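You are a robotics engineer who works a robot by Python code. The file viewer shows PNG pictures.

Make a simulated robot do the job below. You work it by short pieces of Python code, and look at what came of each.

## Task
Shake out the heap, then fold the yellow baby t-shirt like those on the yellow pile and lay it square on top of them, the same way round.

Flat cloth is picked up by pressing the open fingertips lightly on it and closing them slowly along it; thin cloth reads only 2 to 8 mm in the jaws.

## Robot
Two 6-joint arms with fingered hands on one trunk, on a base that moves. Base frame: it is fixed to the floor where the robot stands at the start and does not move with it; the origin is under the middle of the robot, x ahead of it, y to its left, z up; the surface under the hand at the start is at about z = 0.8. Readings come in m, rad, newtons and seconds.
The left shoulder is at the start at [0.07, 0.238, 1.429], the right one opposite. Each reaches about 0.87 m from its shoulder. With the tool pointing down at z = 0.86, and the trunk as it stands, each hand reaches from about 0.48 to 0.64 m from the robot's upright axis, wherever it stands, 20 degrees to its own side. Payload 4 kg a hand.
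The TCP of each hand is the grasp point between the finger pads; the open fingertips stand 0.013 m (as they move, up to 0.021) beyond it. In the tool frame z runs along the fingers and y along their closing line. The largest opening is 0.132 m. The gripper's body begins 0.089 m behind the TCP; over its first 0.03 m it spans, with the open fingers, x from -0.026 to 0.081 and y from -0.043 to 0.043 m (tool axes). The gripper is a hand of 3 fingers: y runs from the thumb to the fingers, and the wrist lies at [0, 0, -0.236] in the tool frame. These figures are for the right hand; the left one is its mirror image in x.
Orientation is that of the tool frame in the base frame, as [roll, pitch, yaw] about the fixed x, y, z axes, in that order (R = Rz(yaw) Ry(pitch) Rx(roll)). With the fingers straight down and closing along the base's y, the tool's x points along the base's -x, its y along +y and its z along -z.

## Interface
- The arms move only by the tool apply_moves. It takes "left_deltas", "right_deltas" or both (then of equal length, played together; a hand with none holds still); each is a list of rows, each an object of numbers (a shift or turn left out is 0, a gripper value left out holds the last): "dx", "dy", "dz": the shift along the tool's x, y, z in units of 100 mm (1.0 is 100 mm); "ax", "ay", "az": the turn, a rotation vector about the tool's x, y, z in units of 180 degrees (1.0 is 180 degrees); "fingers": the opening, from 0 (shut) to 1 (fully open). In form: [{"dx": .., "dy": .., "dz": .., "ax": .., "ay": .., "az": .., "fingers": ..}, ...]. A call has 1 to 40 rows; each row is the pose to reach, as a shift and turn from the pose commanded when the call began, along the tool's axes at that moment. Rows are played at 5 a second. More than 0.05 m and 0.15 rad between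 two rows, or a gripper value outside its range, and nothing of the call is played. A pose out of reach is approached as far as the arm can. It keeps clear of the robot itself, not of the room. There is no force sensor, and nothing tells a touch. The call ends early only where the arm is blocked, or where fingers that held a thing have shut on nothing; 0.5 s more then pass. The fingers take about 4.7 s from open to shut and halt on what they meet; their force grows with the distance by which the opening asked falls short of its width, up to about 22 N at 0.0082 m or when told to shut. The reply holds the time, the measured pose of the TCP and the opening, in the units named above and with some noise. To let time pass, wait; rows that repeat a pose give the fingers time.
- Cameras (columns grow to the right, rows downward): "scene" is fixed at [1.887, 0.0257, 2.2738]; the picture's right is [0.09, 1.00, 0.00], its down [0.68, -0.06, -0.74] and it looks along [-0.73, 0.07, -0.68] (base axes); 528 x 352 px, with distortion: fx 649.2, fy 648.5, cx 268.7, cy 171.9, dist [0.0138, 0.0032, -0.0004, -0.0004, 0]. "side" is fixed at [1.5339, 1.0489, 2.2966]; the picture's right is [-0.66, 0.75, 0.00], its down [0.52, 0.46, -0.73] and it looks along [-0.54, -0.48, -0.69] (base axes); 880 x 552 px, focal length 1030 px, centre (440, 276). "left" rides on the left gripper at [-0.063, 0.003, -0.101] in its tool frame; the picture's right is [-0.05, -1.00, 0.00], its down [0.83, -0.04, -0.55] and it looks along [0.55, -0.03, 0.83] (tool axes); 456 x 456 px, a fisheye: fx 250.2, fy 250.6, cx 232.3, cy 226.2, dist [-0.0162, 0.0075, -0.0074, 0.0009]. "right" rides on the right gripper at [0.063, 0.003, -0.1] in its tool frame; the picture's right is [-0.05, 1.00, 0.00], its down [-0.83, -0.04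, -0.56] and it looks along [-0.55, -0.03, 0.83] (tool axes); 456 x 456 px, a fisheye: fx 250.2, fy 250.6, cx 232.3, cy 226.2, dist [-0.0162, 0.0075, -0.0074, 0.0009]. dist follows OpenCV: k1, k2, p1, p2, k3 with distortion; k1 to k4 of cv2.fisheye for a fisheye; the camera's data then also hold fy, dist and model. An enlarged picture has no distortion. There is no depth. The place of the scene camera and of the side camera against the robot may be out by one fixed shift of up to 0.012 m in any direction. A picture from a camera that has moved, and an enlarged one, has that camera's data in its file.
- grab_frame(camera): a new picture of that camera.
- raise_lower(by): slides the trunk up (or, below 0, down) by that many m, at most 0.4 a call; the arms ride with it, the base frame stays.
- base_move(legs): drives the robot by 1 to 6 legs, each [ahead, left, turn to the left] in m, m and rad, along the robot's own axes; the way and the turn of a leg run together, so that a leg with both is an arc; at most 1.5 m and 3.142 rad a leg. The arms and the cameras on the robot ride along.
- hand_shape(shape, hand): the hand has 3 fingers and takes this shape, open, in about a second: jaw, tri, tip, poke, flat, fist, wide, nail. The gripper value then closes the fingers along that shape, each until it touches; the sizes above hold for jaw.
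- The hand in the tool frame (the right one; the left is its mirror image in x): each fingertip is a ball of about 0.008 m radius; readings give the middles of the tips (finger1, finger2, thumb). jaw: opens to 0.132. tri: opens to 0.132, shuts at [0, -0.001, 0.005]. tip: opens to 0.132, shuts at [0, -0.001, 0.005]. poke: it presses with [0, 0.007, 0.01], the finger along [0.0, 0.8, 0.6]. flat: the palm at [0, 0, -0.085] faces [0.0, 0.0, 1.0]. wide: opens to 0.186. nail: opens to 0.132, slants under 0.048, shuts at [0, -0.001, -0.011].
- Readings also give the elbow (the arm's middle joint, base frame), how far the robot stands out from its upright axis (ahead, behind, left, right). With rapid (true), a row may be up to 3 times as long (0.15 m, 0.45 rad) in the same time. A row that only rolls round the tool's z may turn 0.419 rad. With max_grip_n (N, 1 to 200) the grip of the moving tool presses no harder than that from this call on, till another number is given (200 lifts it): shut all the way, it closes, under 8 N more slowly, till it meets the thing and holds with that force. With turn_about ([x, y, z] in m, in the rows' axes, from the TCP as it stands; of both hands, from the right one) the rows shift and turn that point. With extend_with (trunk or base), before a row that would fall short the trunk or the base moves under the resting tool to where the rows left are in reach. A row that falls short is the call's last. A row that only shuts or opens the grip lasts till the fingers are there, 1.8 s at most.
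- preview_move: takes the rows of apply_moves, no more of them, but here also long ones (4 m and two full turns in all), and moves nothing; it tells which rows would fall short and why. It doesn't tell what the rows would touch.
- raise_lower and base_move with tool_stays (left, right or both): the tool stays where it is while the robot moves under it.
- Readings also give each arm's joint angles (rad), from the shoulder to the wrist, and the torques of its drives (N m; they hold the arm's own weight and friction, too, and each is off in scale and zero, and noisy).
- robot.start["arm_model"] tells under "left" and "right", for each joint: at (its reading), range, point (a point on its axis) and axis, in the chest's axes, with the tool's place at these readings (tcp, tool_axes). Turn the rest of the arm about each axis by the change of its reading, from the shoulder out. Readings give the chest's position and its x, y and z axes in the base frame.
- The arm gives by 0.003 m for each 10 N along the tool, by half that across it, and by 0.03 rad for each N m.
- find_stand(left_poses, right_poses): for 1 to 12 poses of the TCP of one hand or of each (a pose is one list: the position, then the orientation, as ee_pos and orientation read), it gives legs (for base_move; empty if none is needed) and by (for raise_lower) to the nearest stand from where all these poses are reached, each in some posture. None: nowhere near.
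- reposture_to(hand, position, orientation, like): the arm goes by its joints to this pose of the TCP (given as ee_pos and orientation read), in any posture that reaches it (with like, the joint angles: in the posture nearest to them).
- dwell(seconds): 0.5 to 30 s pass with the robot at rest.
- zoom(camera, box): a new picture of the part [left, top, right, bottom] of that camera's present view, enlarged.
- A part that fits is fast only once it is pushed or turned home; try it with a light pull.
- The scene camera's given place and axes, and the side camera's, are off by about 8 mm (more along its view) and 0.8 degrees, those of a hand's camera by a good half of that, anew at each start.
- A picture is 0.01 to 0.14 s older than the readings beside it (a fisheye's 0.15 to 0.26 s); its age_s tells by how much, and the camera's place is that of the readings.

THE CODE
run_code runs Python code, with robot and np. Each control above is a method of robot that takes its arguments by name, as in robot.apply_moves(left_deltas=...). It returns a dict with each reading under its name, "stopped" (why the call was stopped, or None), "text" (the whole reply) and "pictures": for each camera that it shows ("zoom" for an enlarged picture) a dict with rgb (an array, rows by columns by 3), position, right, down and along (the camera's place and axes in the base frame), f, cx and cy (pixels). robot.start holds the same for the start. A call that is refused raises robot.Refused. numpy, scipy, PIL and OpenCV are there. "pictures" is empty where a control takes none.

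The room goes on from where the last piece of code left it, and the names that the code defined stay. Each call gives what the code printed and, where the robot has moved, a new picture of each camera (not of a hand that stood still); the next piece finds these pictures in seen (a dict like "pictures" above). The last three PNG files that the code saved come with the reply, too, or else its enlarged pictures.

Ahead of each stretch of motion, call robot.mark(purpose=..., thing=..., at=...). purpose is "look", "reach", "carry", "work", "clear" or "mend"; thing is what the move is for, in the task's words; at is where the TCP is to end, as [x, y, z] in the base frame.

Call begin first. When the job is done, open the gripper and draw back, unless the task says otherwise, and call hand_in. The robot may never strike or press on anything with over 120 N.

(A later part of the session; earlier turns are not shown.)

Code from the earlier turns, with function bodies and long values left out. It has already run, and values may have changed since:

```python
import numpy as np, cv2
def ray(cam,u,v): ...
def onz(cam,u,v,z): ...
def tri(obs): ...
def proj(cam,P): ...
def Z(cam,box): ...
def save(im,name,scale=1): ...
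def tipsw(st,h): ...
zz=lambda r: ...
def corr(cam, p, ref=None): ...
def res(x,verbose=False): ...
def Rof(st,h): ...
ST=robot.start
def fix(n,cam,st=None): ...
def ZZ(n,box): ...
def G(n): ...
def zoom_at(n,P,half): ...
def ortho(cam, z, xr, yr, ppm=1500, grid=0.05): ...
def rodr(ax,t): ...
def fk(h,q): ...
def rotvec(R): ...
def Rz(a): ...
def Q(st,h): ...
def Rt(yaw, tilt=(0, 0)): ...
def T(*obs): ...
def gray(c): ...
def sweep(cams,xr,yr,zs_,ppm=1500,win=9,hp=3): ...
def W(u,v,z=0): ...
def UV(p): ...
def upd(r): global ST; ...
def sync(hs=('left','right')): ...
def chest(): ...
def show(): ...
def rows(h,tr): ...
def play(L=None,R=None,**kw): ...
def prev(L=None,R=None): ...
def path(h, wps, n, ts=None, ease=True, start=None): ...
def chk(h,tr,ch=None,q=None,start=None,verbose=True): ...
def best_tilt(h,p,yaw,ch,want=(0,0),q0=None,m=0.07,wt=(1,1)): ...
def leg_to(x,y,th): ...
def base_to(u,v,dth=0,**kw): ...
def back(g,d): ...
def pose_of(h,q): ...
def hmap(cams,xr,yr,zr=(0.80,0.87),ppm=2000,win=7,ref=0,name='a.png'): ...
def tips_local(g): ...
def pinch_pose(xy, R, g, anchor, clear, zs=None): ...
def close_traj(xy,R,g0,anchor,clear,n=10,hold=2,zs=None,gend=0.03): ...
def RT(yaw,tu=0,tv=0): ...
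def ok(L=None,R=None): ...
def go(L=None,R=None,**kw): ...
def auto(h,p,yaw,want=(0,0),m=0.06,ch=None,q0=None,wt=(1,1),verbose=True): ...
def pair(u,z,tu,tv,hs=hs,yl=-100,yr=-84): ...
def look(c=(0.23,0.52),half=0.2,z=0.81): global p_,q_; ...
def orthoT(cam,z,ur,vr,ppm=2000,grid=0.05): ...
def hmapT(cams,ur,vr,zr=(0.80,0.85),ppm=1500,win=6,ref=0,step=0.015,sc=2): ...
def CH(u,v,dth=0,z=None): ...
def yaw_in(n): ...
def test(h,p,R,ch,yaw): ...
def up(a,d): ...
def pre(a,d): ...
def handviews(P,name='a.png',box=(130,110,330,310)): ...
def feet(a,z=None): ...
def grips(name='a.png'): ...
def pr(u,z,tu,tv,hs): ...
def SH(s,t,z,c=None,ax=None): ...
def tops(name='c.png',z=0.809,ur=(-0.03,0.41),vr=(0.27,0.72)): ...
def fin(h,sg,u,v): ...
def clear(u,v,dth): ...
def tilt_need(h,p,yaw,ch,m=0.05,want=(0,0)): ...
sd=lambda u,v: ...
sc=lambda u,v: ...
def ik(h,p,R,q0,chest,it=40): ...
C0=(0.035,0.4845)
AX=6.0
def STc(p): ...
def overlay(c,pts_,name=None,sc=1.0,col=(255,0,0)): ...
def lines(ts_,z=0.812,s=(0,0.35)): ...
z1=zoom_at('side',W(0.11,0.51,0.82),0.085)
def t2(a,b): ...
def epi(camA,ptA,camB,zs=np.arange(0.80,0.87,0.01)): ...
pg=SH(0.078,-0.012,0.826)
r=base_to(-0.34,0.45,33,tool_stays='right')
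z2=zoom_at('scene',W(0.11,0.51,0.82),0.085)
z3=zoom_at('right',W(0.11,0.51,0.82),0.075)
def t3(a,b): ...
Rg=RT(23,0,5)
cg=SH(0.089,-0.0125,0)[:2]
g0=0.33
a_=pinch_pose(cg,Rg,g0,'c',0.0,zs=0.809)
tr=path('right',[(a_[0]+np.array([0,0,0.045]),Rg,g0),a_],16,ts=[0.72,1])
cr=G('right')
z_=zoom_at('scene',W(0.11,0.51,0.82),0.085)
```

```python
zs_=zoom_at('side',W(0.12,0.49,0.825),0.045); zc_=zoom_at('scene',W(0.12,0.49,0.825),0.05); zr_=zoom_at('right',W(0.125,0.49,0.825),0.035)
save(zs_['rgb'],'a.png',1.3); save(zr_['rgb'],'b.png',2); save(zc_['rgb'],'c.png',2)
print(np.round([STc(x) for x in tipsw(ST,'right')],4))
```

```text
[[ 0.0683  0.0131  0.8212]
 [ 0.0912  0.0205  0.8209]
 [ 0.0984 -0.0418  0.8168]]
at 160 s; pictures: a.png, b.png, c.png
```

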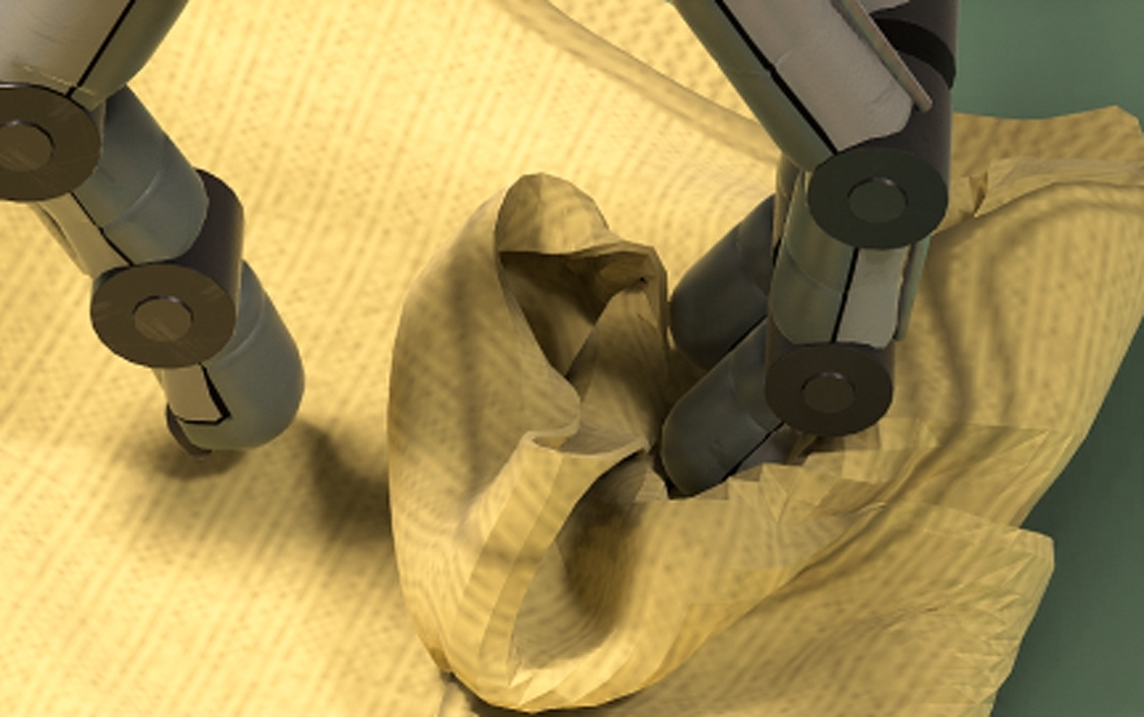

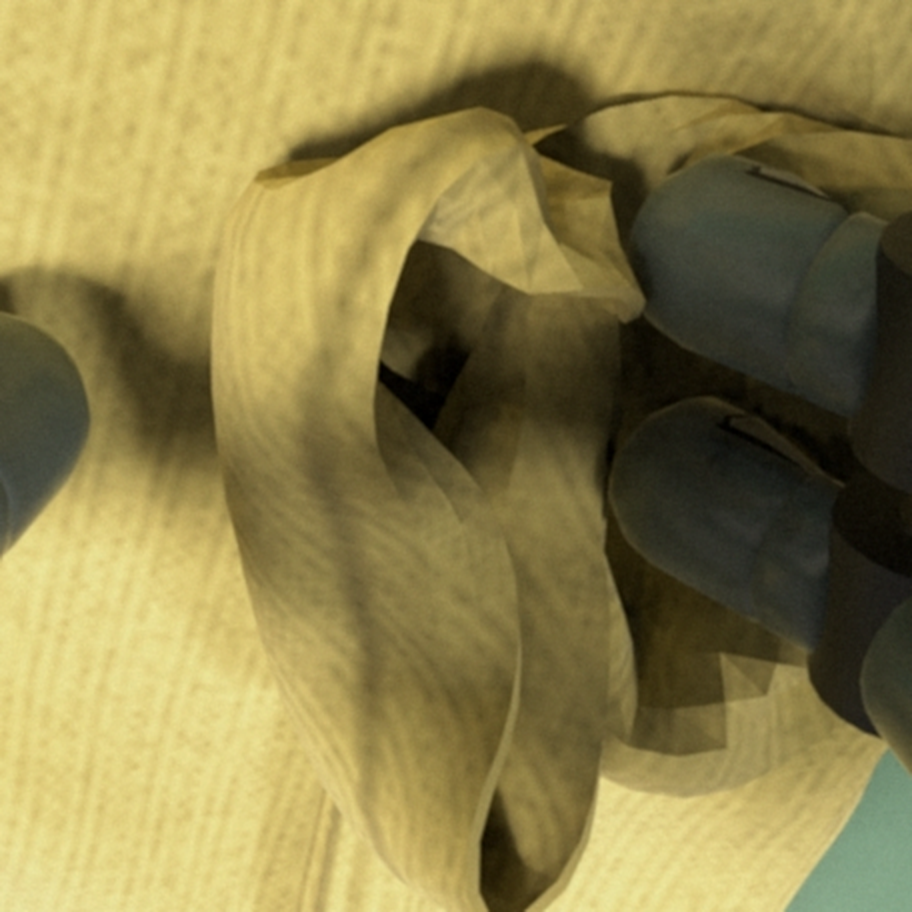

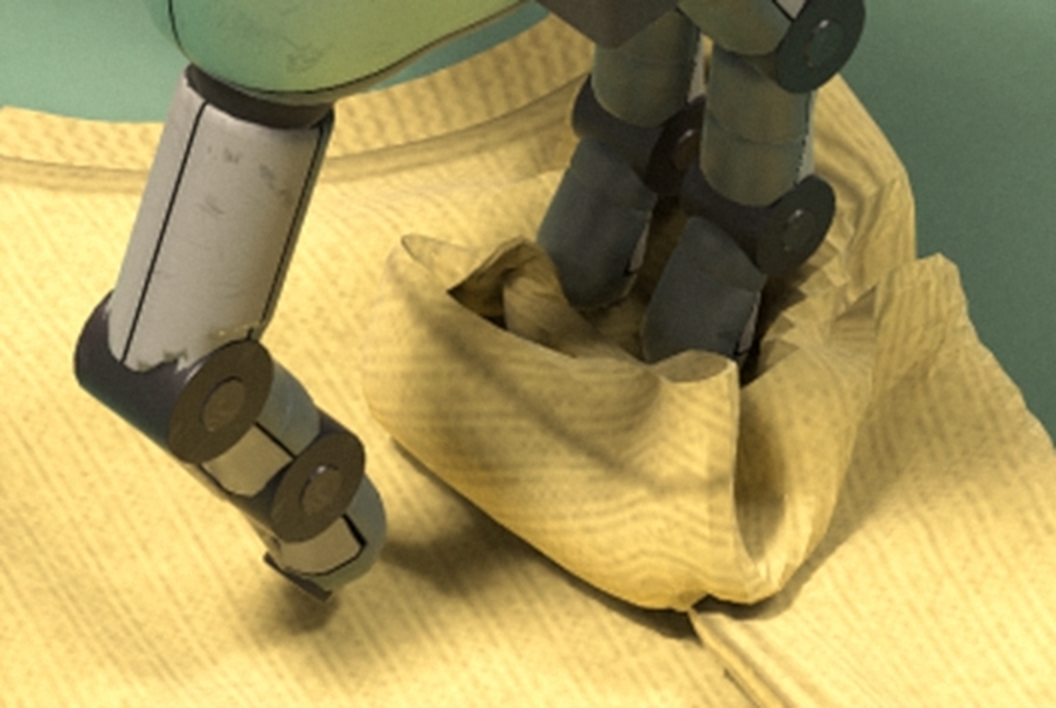

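```python
Rg2=RT(23,0,0)
c0=SH(0.089,-0.0125,0)[:2]; c1=SH(0.091,-0.019,0)[:2]
tr=[]
gs=np.r_[0.32,0.30,np.linspace(0.27,0,9)]
for i,g in enumerate(gs):
    k=min(1,(i+1)/2); Ri=RT(23,0,5*(1-k)); f=1-g/0.33
    p_,_,_=pinch_pose(c0+(c1-c0)*f,Ri,max(g,0.03),'c',0.0,zs=0.8092)
    tr.append((p_,Ri,g))
tr+=[tr[-1]]*2
go(R=tr)
def views(P,h=0.06,cam='right'):
    a=zoom_at('side',P,h); b=zoom_at('scene',P,h); c=G(cam)
    save(a['rgb'],'a.png',1.3); save(b['rgb'],'b.png',2); save(c['rgb'][90:366,90:366],'c.png',3.2); return a,b,c
_=views(W(0.12,0.49,0.825))
```

```text
right n 13 step 0.001 rot 0.044 dq 0.07 margin 0.15 (1, 1) err 0.0000 bad [] q [-0.02 -0.    1.81 -0.   -1.79 -1.4 ]
left [0.1839 0.4166 0.9256] uv [-0.0588  0.8198  0.9256] err mm [-0.3  0.5 -0.1] rot 0.2 w 0.0312 q [ 0.13  0.07  1.9   0.57 -1.97 -1.58]
right [0.4531 0.1347 0.8217] uv [0.1264 0.4768 0.8217] err mm [-1.2  1.  -0.5] rot 0.0 w 0.0084 q [-0.03 -0.    1.82 -0.   -1.79 -1.4 ]
t 164.2 base [0.0048, -0.0094, 0.843] [-0.344   0.4562] chest z 1.3403
at 164 s; pictures: scene, right, side, a.png, b.png, c.png
```

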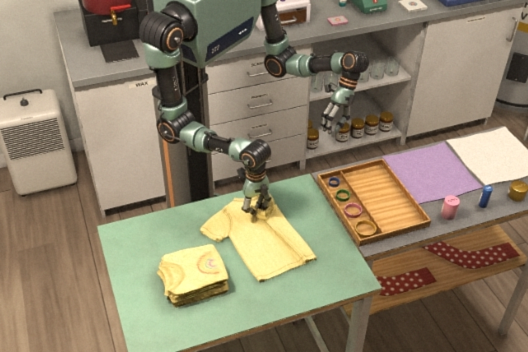

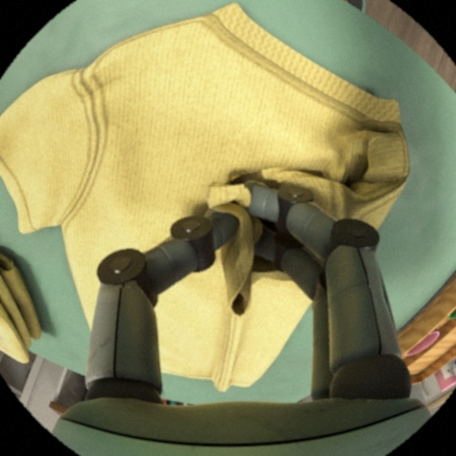

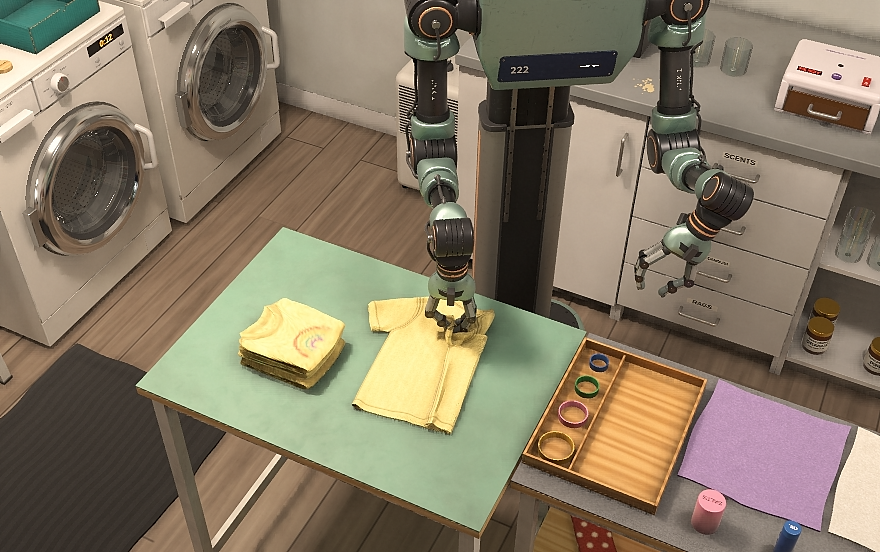

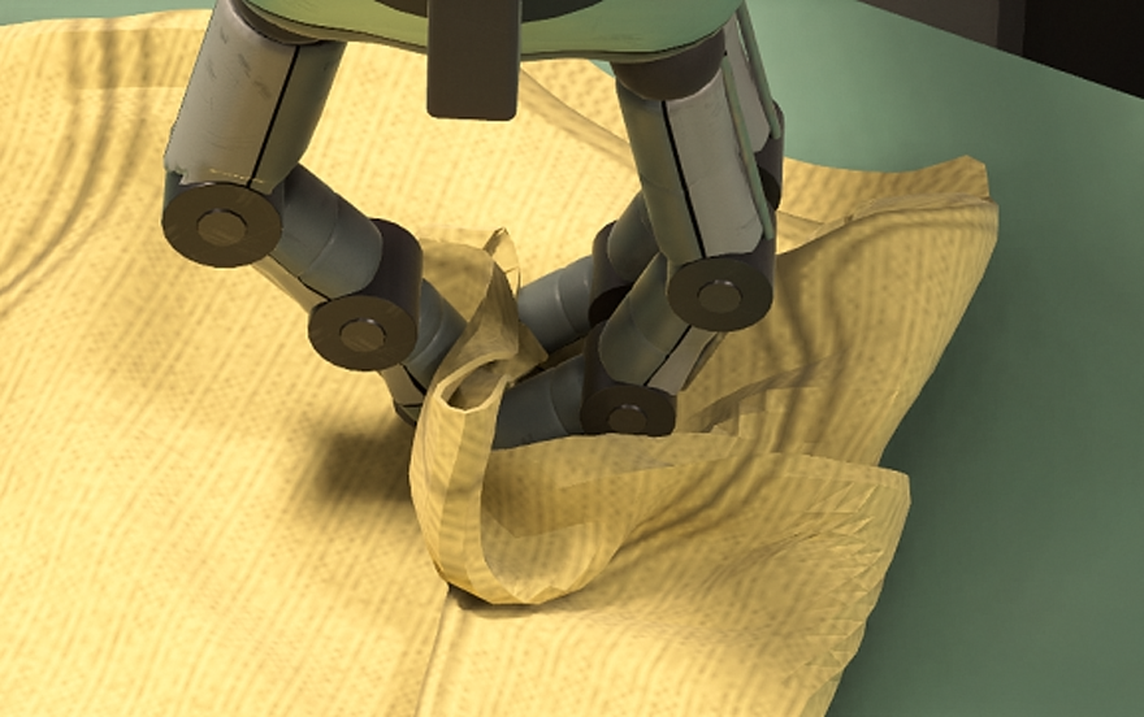

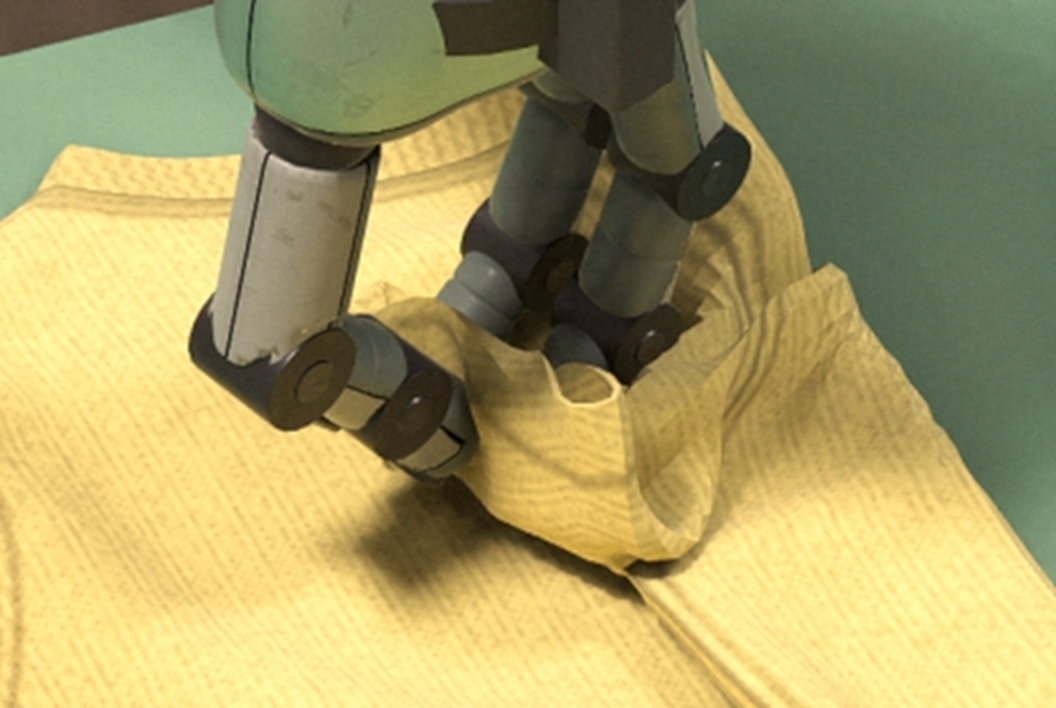

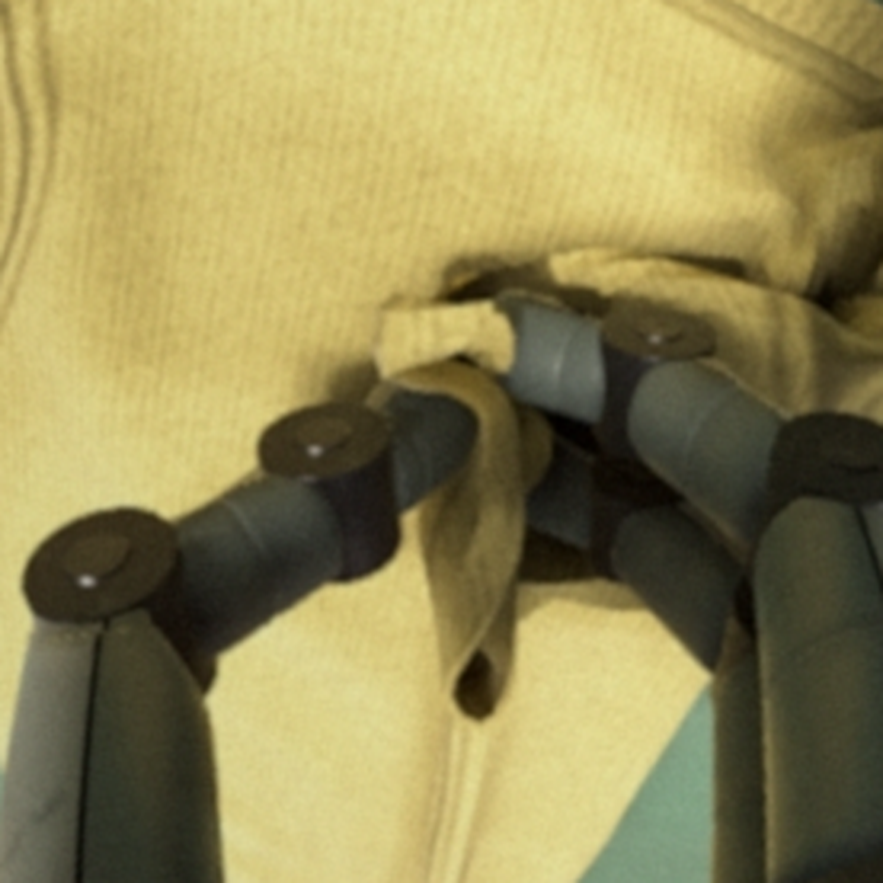

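```python
p1=SH(0.090,-0.004,0.855); p2=SH(0.088,0.035,0.89); p3=SH(0.086,0.08,0.908)
R3=auto('right',p3,20,want=(0,8),m=0.06)
tr=path('right',[(p1,RT(23,0,5),None),(p2,RT(22,0,10),None),(p3,R3,None)],14)
robot.mark(purpose='mend',thing='left sleeve of the yellow t-shirt',at=p3.tolist())
go(R=tr)
look((0.2,0.52),0.2,0.83); cr=G('right'); save(cr['rgb'],'c.png',1.9)
```

```text
right [0.112 0.573 0.908] yaw 20 tilt uv [-5. 15.] [ 0.11 -0.12  1.9   0.16 -1.95 -1.27] 0.0002 0.06
right n 14 step 0.016 rot 0.033 dq 0.03 margin 0.06 (13, 1) err 0.0002 bad [] q [ 0.11 -0.12  1.9   0.16 -1.94 -1.27]
left [0.1838 0.4168 0.9255] uv [-0.0589  0.82    0.9255] err mm [-0.4  0.7 -0.2] rot 0.2 w 0.0312 q [ 0.13  0.07  1.9   0.57 -1.97 -1.58]
right [0.4128 0.2251 0.9081] uv [0.1114 0.5747 0.9081] err mm [-1.2  1.4  0.1] rot 0.3 w 0.0056 q [ 0.1  -0.12  1.92  0.15 -1.95 -1.28]
t 167.5 base [0.0048, -0.0094, 0.843] [-0.344   0.4562] chest z 1.3403
at 168 s; pictures: scene, right, side, a.png, b.png, c.png
```

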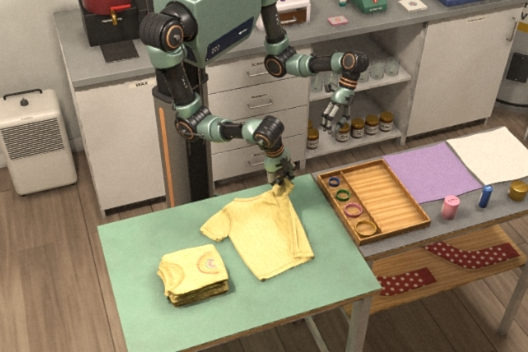

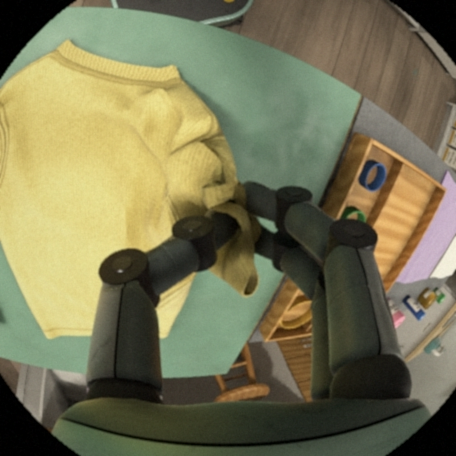

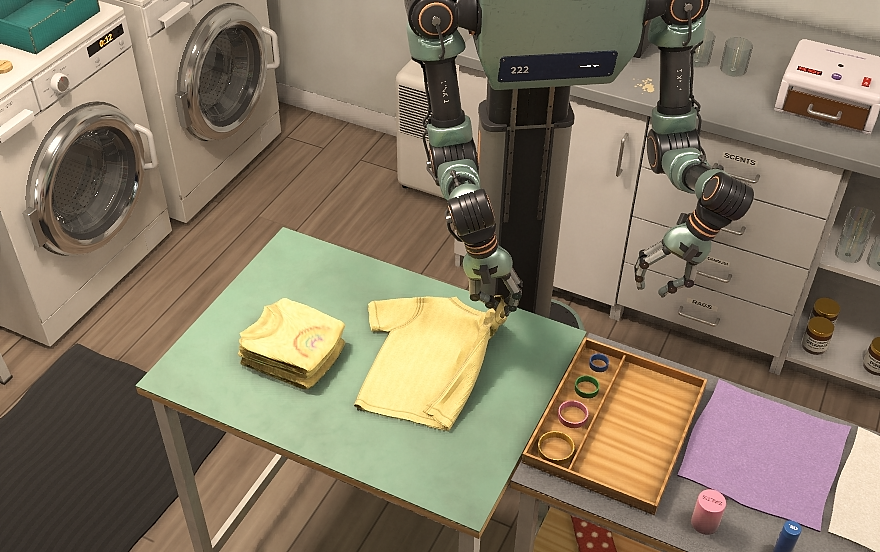

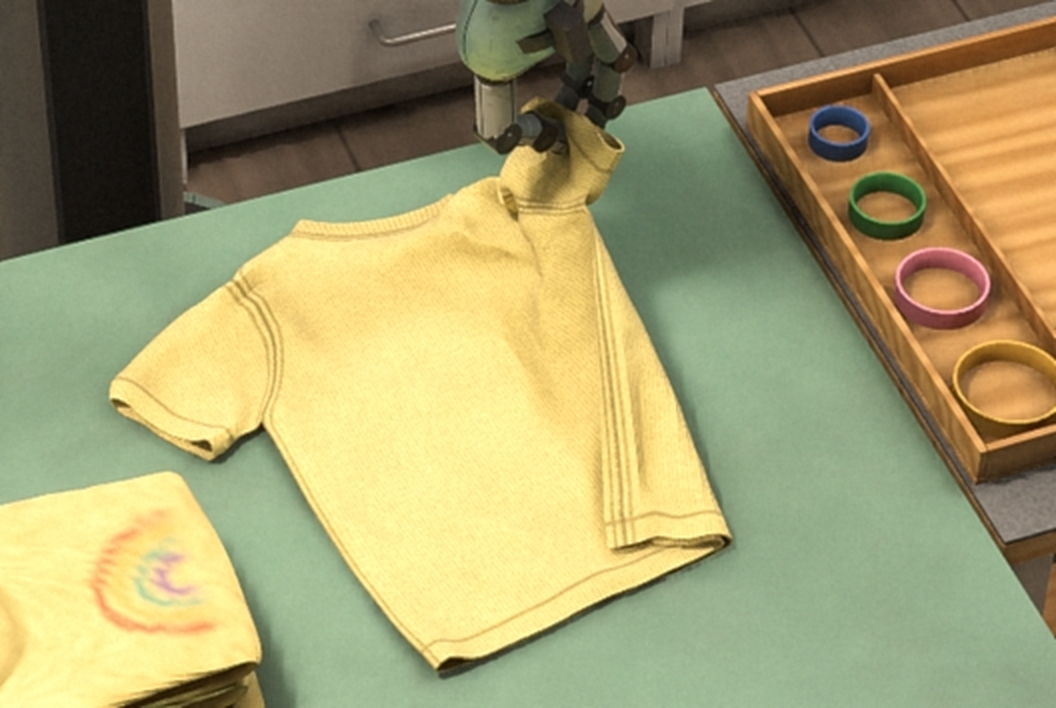

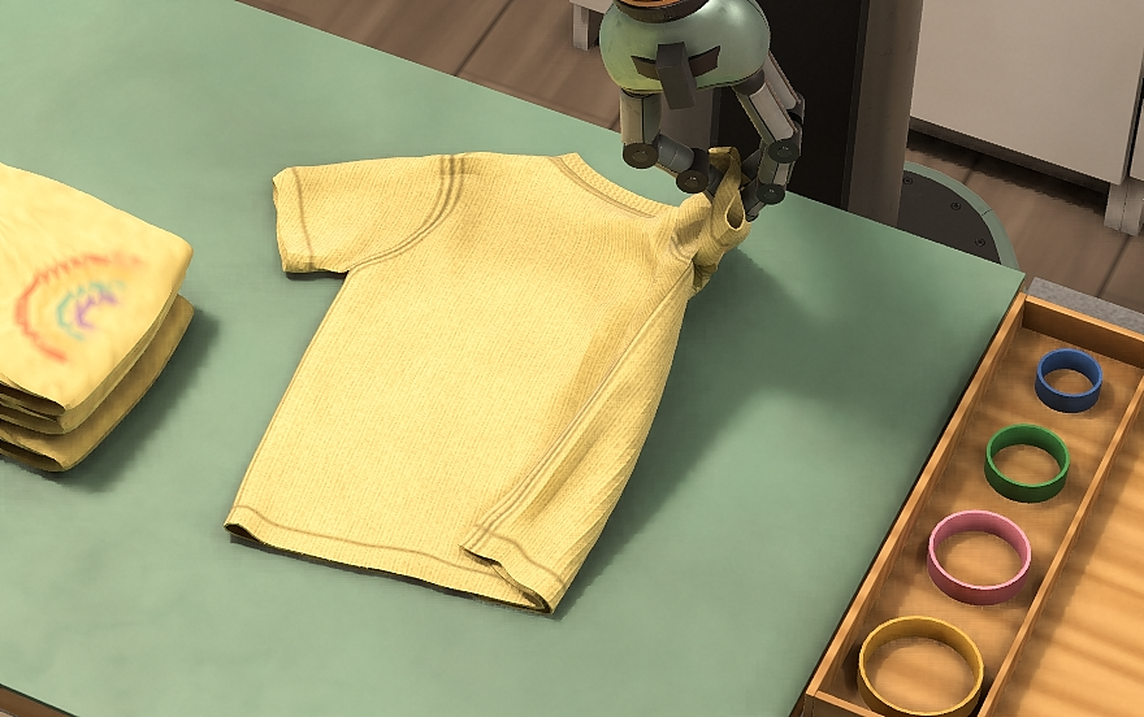

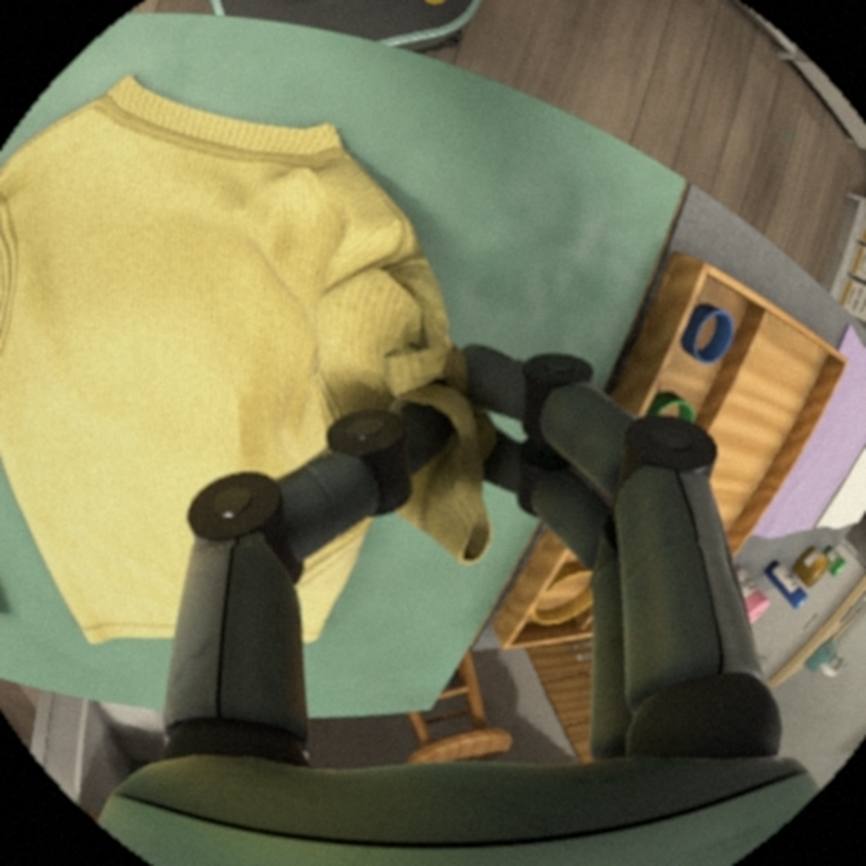

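```python
tops()
a_=zoom_at('side',W(0.09,0.55,0.85),0.08); b_=zoom_at('scene',W(0.09,0.55,0.85),0.08)
save(a_['rgb'],'a.png',1.3); save(b_['rgb'],'b.png',2)
print(C0,AX)
print([ (j['range']) for j in robot.start['arm_model']['right']['joints']] if 'joints' in robot.start['arm_model']['right'] else robot.start['arm_model']['right'].keys())
```

```text
(0.035, 0.4845) 6.0
dict_keys(['at', 'range', 'point', 'axis', 'slides', 'tcp', 'tool_axes'])
at 168 s; pictures: c.png, a.png, b.png
```

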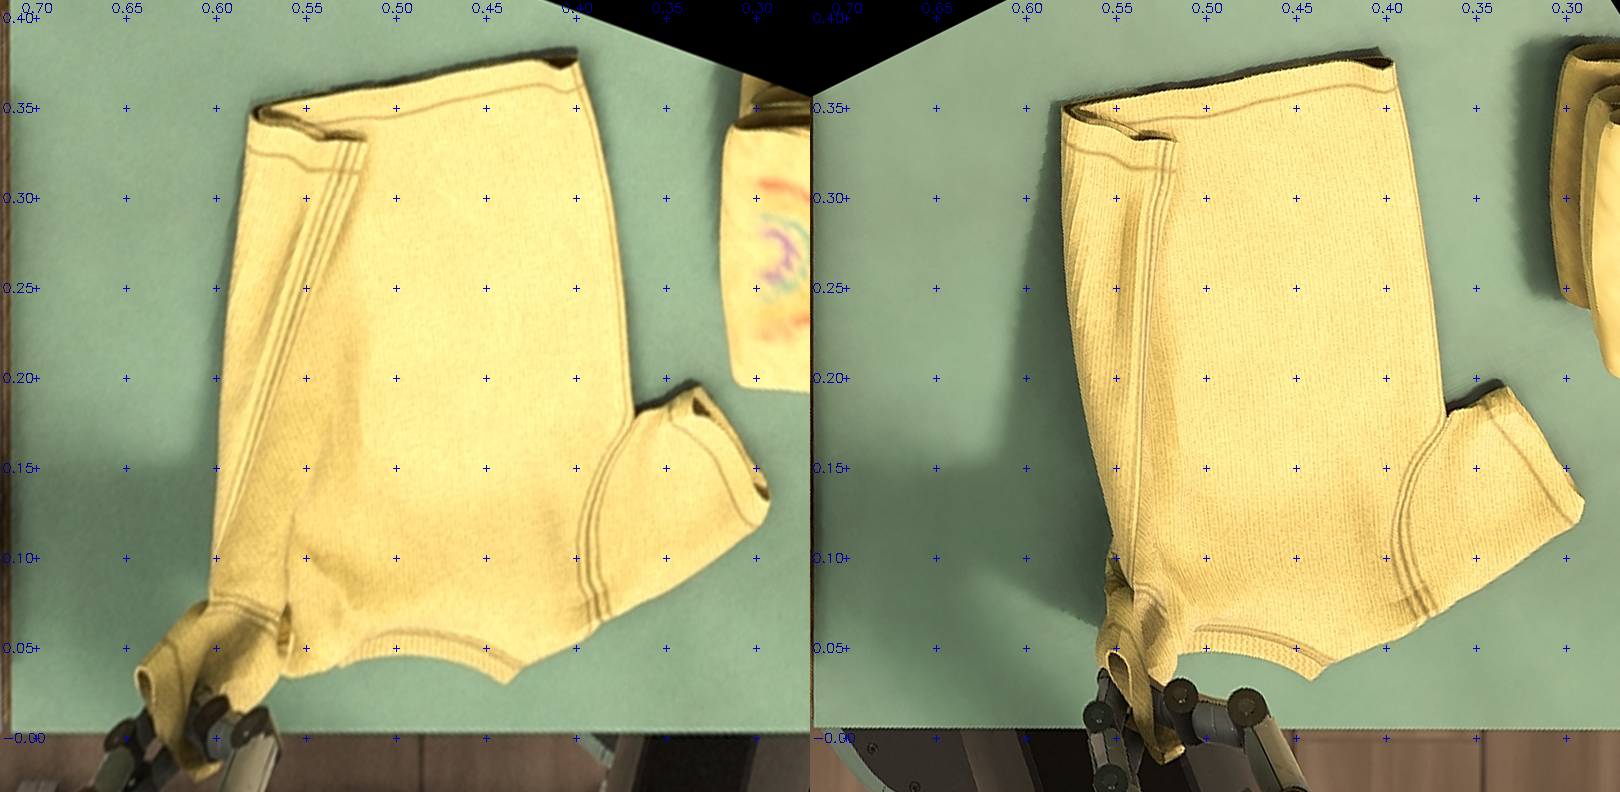

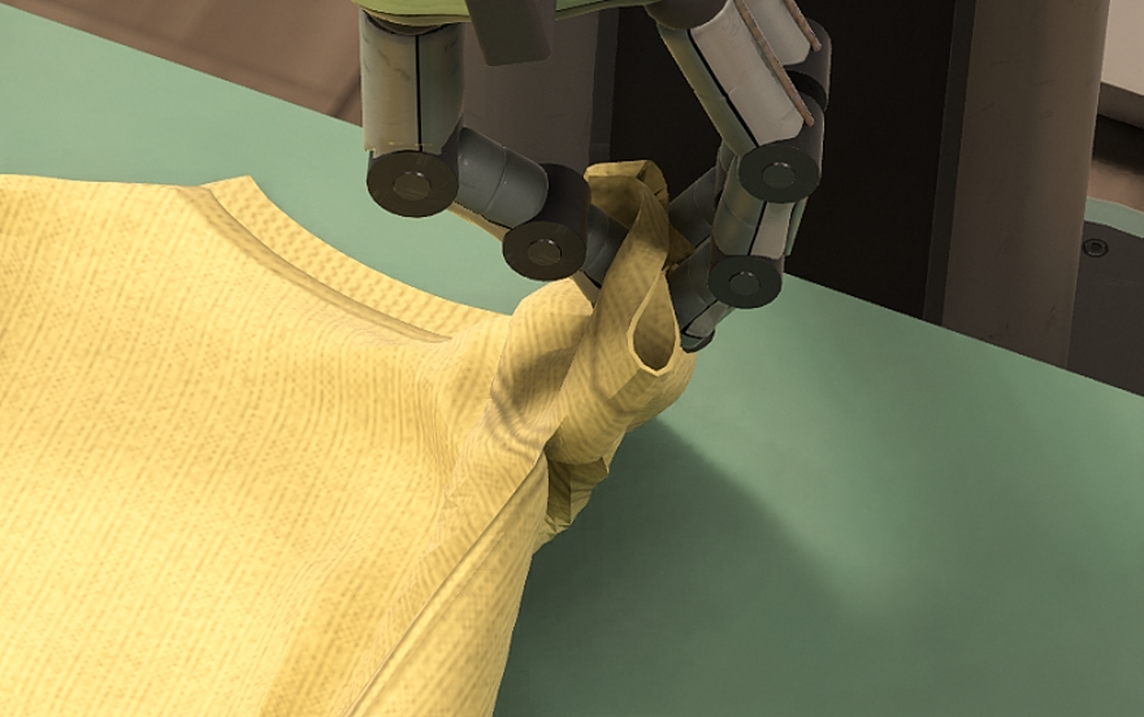

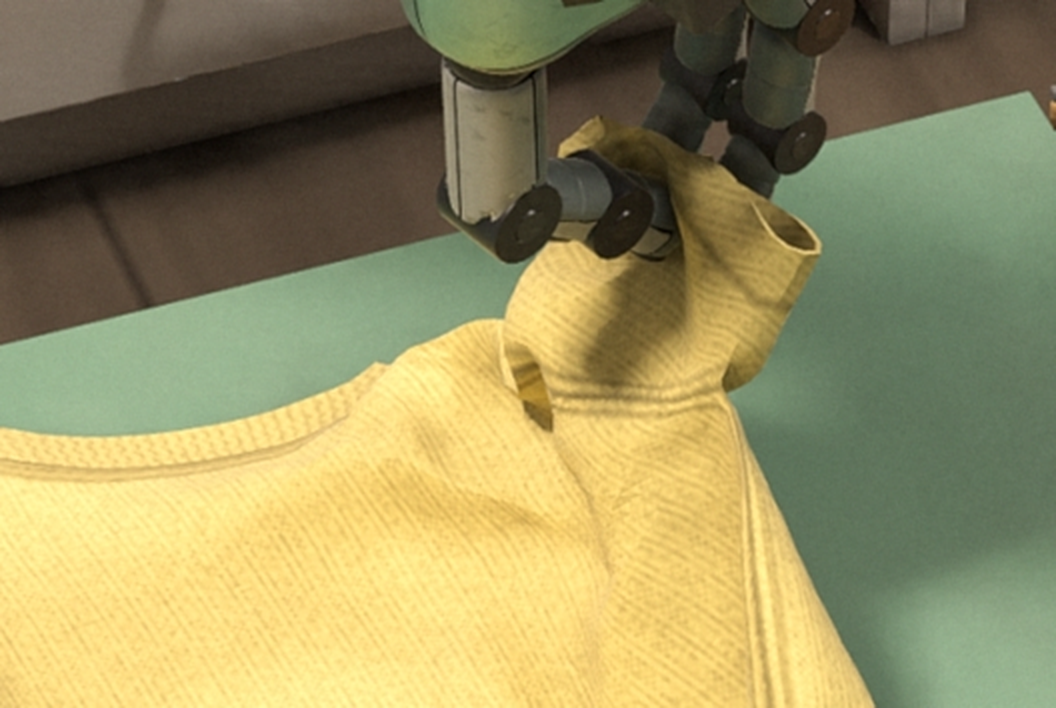

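```python
def tt(cA,sA,cB,sB,prs):
    out=[]
    for a,b in prs:
        p,e=T((cA,a[0]/sA,a[1]/sA),(cB,b[0]/sB,b[1]/sB)); print(a,b,'uv',np.round(UV(p),4),'st',np.round(STc(p),4),e); out.append(p)
    return out
_=tt(a_,1.3,b_,2,[((545,450),(725,392)),((660,372),(818,252)),((645,160),(602,117)),((487,410),(555,402))])
print(np.round([STc(x) for x in tipsw(ST,'right')],4))
print(robot.start['arm_model']['right']['range'])
for p,R in [(SH(0.11,0.075,0.908),RT(20,-12,15)),(SH(0.11,0.04,0.895),RT(25,-18,22)),(SH(0.105,0.0,0.86),RT(28,-22,32)),(SH(0.10,-0.022,0.826),RT(30,-22,38))]:
    print(test('right',p,R,chest(),20))
```

```text
(545, 450) (725, 392) uv [0.1552 0.5706 0.8904] st [0.1285 0.0731 0.8904] [0.3 0.3]
(660, 372) (818, 252) uv [0.1501 0.5939 0.9207] st [0.1259 0.0968 0.9207] [0.1 0.1]
(645, 160) (602, 117) uv [0.0925 0.5651 0.9207] st [0.0656 0.0741 0.9207] [0.1 0.1]
(487, 410) (555, 402) uv [0.1229 0.5438 0.8638] st [0.0936 0.0498 0.8638] [2.1 2.1]
[[0.0715 0.0881 0.9066]
 [0.0949 0.0936 0.9066]
 [0.0867 0.0763 0.9056]]
[[-1.15192, 2.96706], [-0.40143, 2.56563], [0.0, 0.0], [0.03491, 2.51327], [-2.86234, 2.86234], [-2.00713, 2.00713], [-3.00197, 3.00197]]
(array([ 0.23,  0.01,  1.74,  0.37, -1.98, -1.2 ]), np.float64(0.0001), np.float64(0.03))
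(array([ 0.17,  0.22,  1.7 ,  0.75, -1.87, -1.24]), np.float64(0.0), np.float64(0.14))
(array([ 0.05,  0.41,  1.59,  1.09, -1.64, -1.43]), np.float64(0.0), np.float64(0.37))
(array([-0.02,  0.47,  1.48,  1.24, -1.49, -1.63]), np.float64(0.0), np.float64(0.51))
at 168 s; pictures: none, as the robot has not moved
```

```python
wp=[(SH(0.101,0.048,0.897),RT(22,-16,22),None),(SH(0.101,0.005,0.873),RT(27,-21,32),None),(SH(0.099,-0.017,0.830),RT(30,-22,39),None)]
tr=path('right',wp,16)
robot.mark(purpose='work',thing='left side and sleeve of the yellow t-shirt',at=wp[-1][0].tolist())
go(R=tr)
look((0.2,0.5),0.2,0.81); tops()
```

```text
right n 16 step 0.013 rot 0.052 dq 0.10 margin 0.06 (0, 4) err 0.0002 bad [] q [-0.03  0.46  1.49  1.25 -1.49 -1.63]
left [0.1843 0.4162 0.9258] uv [-0.0586  0.8193  0.9258] err mm [0.1 0.1 0.1] rot 0.0 w 0.0312 q [ 0.13  0.07  1.9   0.57 -1.97 -1.58]
right [0.4606 0.1384 0.8295] uv [0.1346 0.4784 0.8295] err mm [-0.7  0.3 -0.5] rot 0.3 w 0.0056 q [-0.04  0.47  1.51  1.26 -1.48 -1.62]
t 171.3 base [0.0048, -0.0094, 0.843] [-0.344   0.4562] chest z 1.3403
at 172 s; pictures: scene, right, side, a.png, b.png, c.png
```

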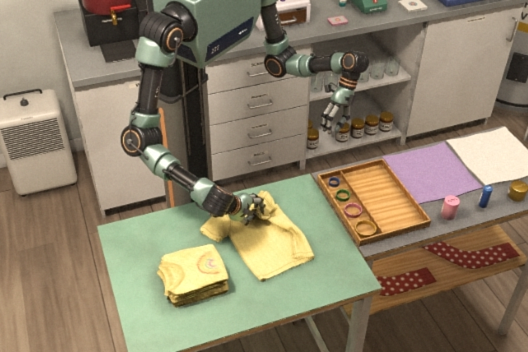

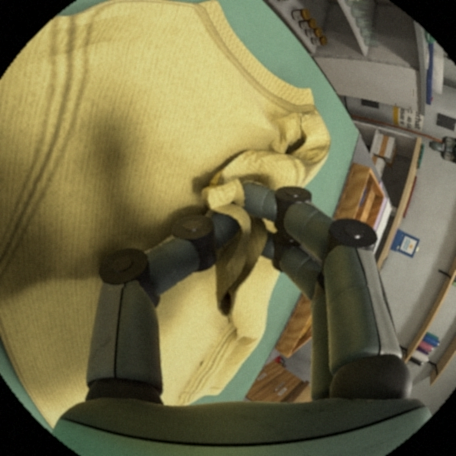

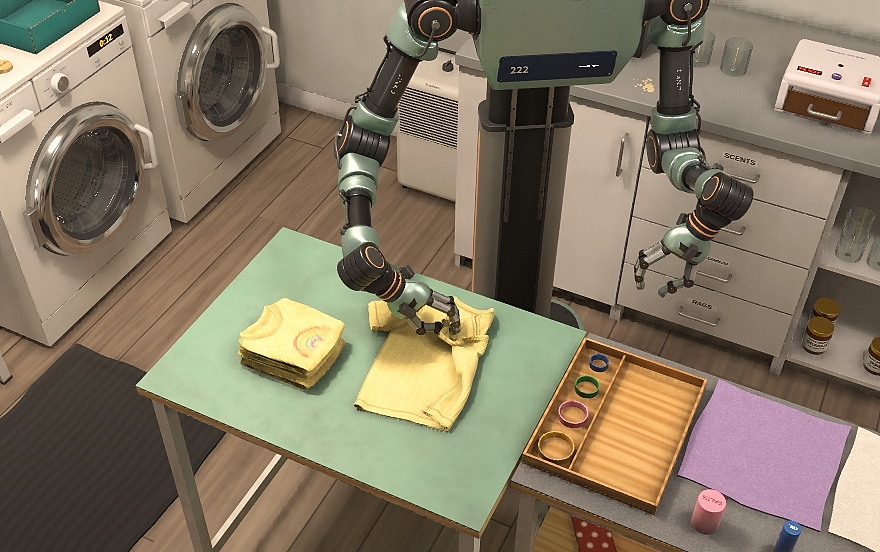

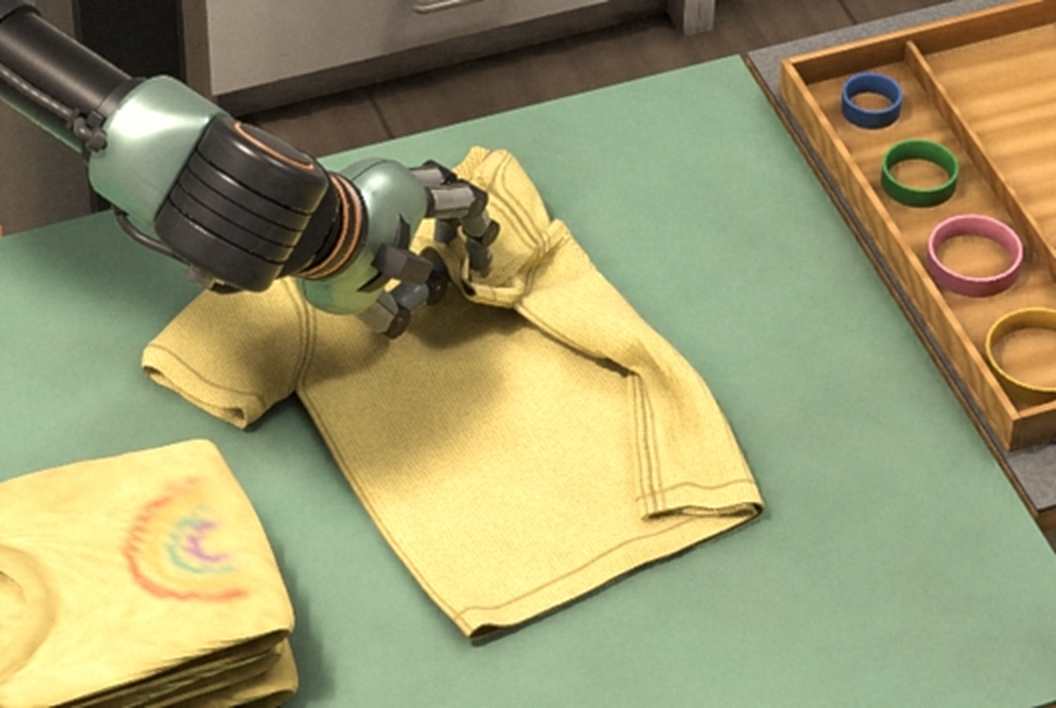

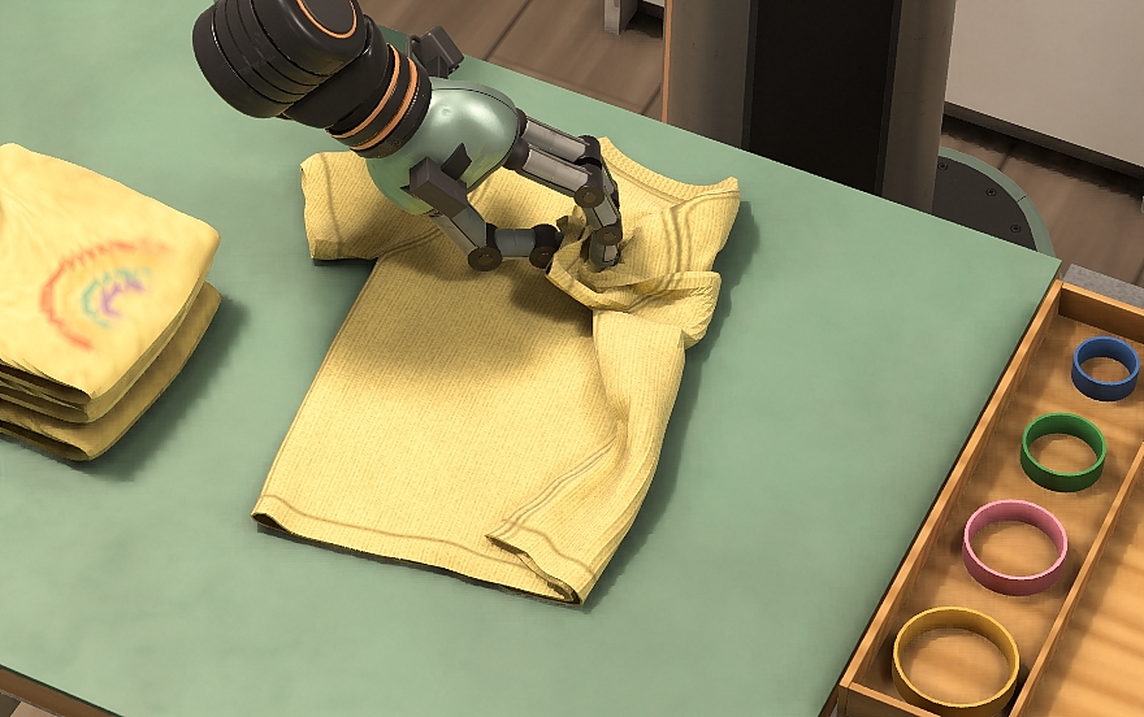

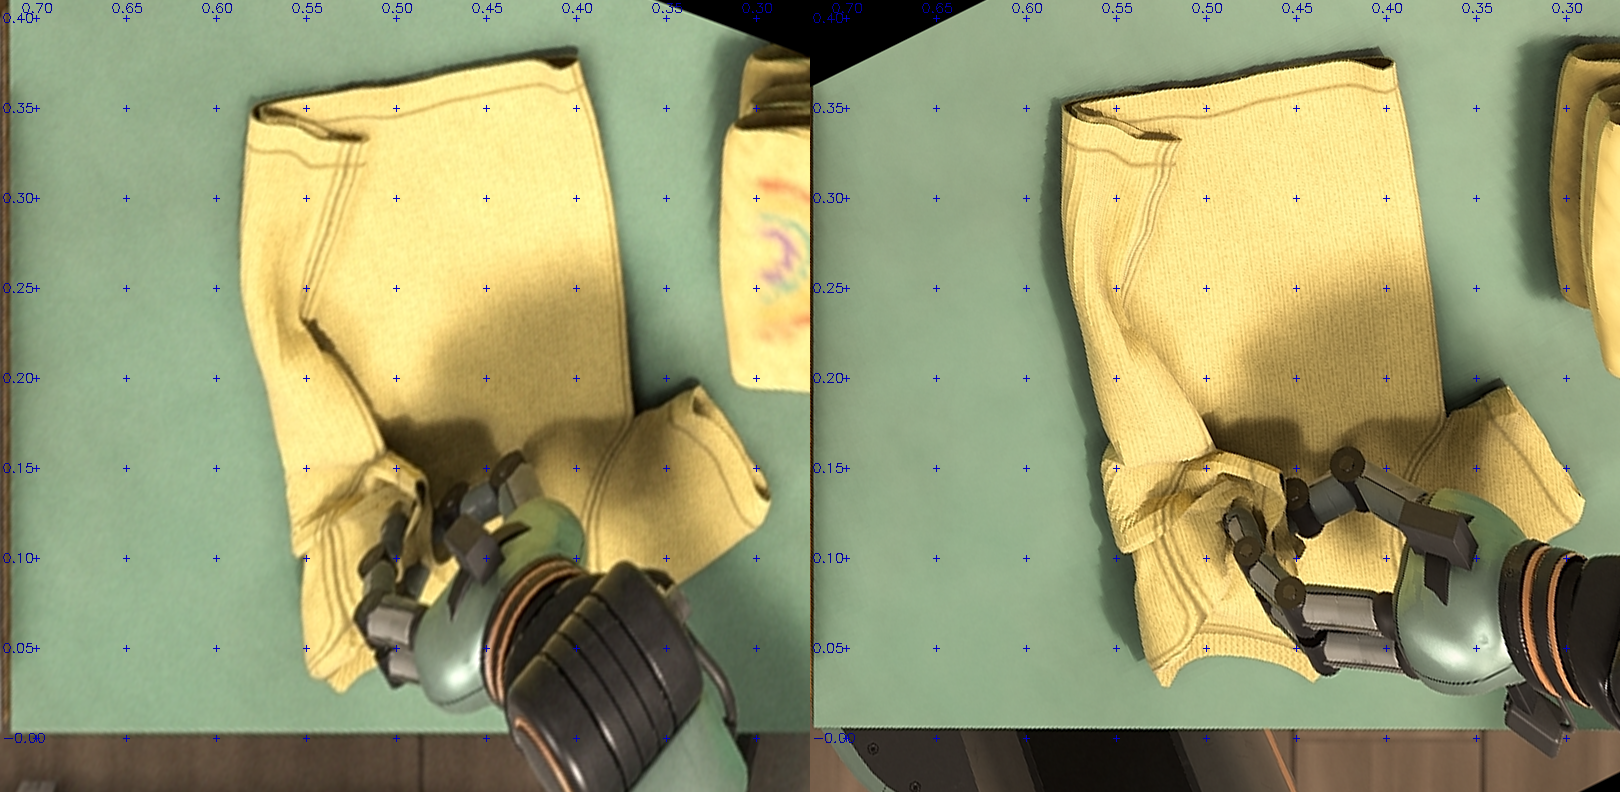

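```python
P_=W(0.11,0.525,0.82)
a_=zoom_at('side',P_,0.07); b_=zoom_at('scene',P_,0.07); c_=zoom_at('left',W(0.14,0.53,0.82),0.1)
save(a_['rgb'],'a.png',1.3); save(b_['rgb'],'b.png',2); save(c_['rgb'],'c.png',2)
```

```text
at 172 s; pictures: a.png, b.png, c.png
```

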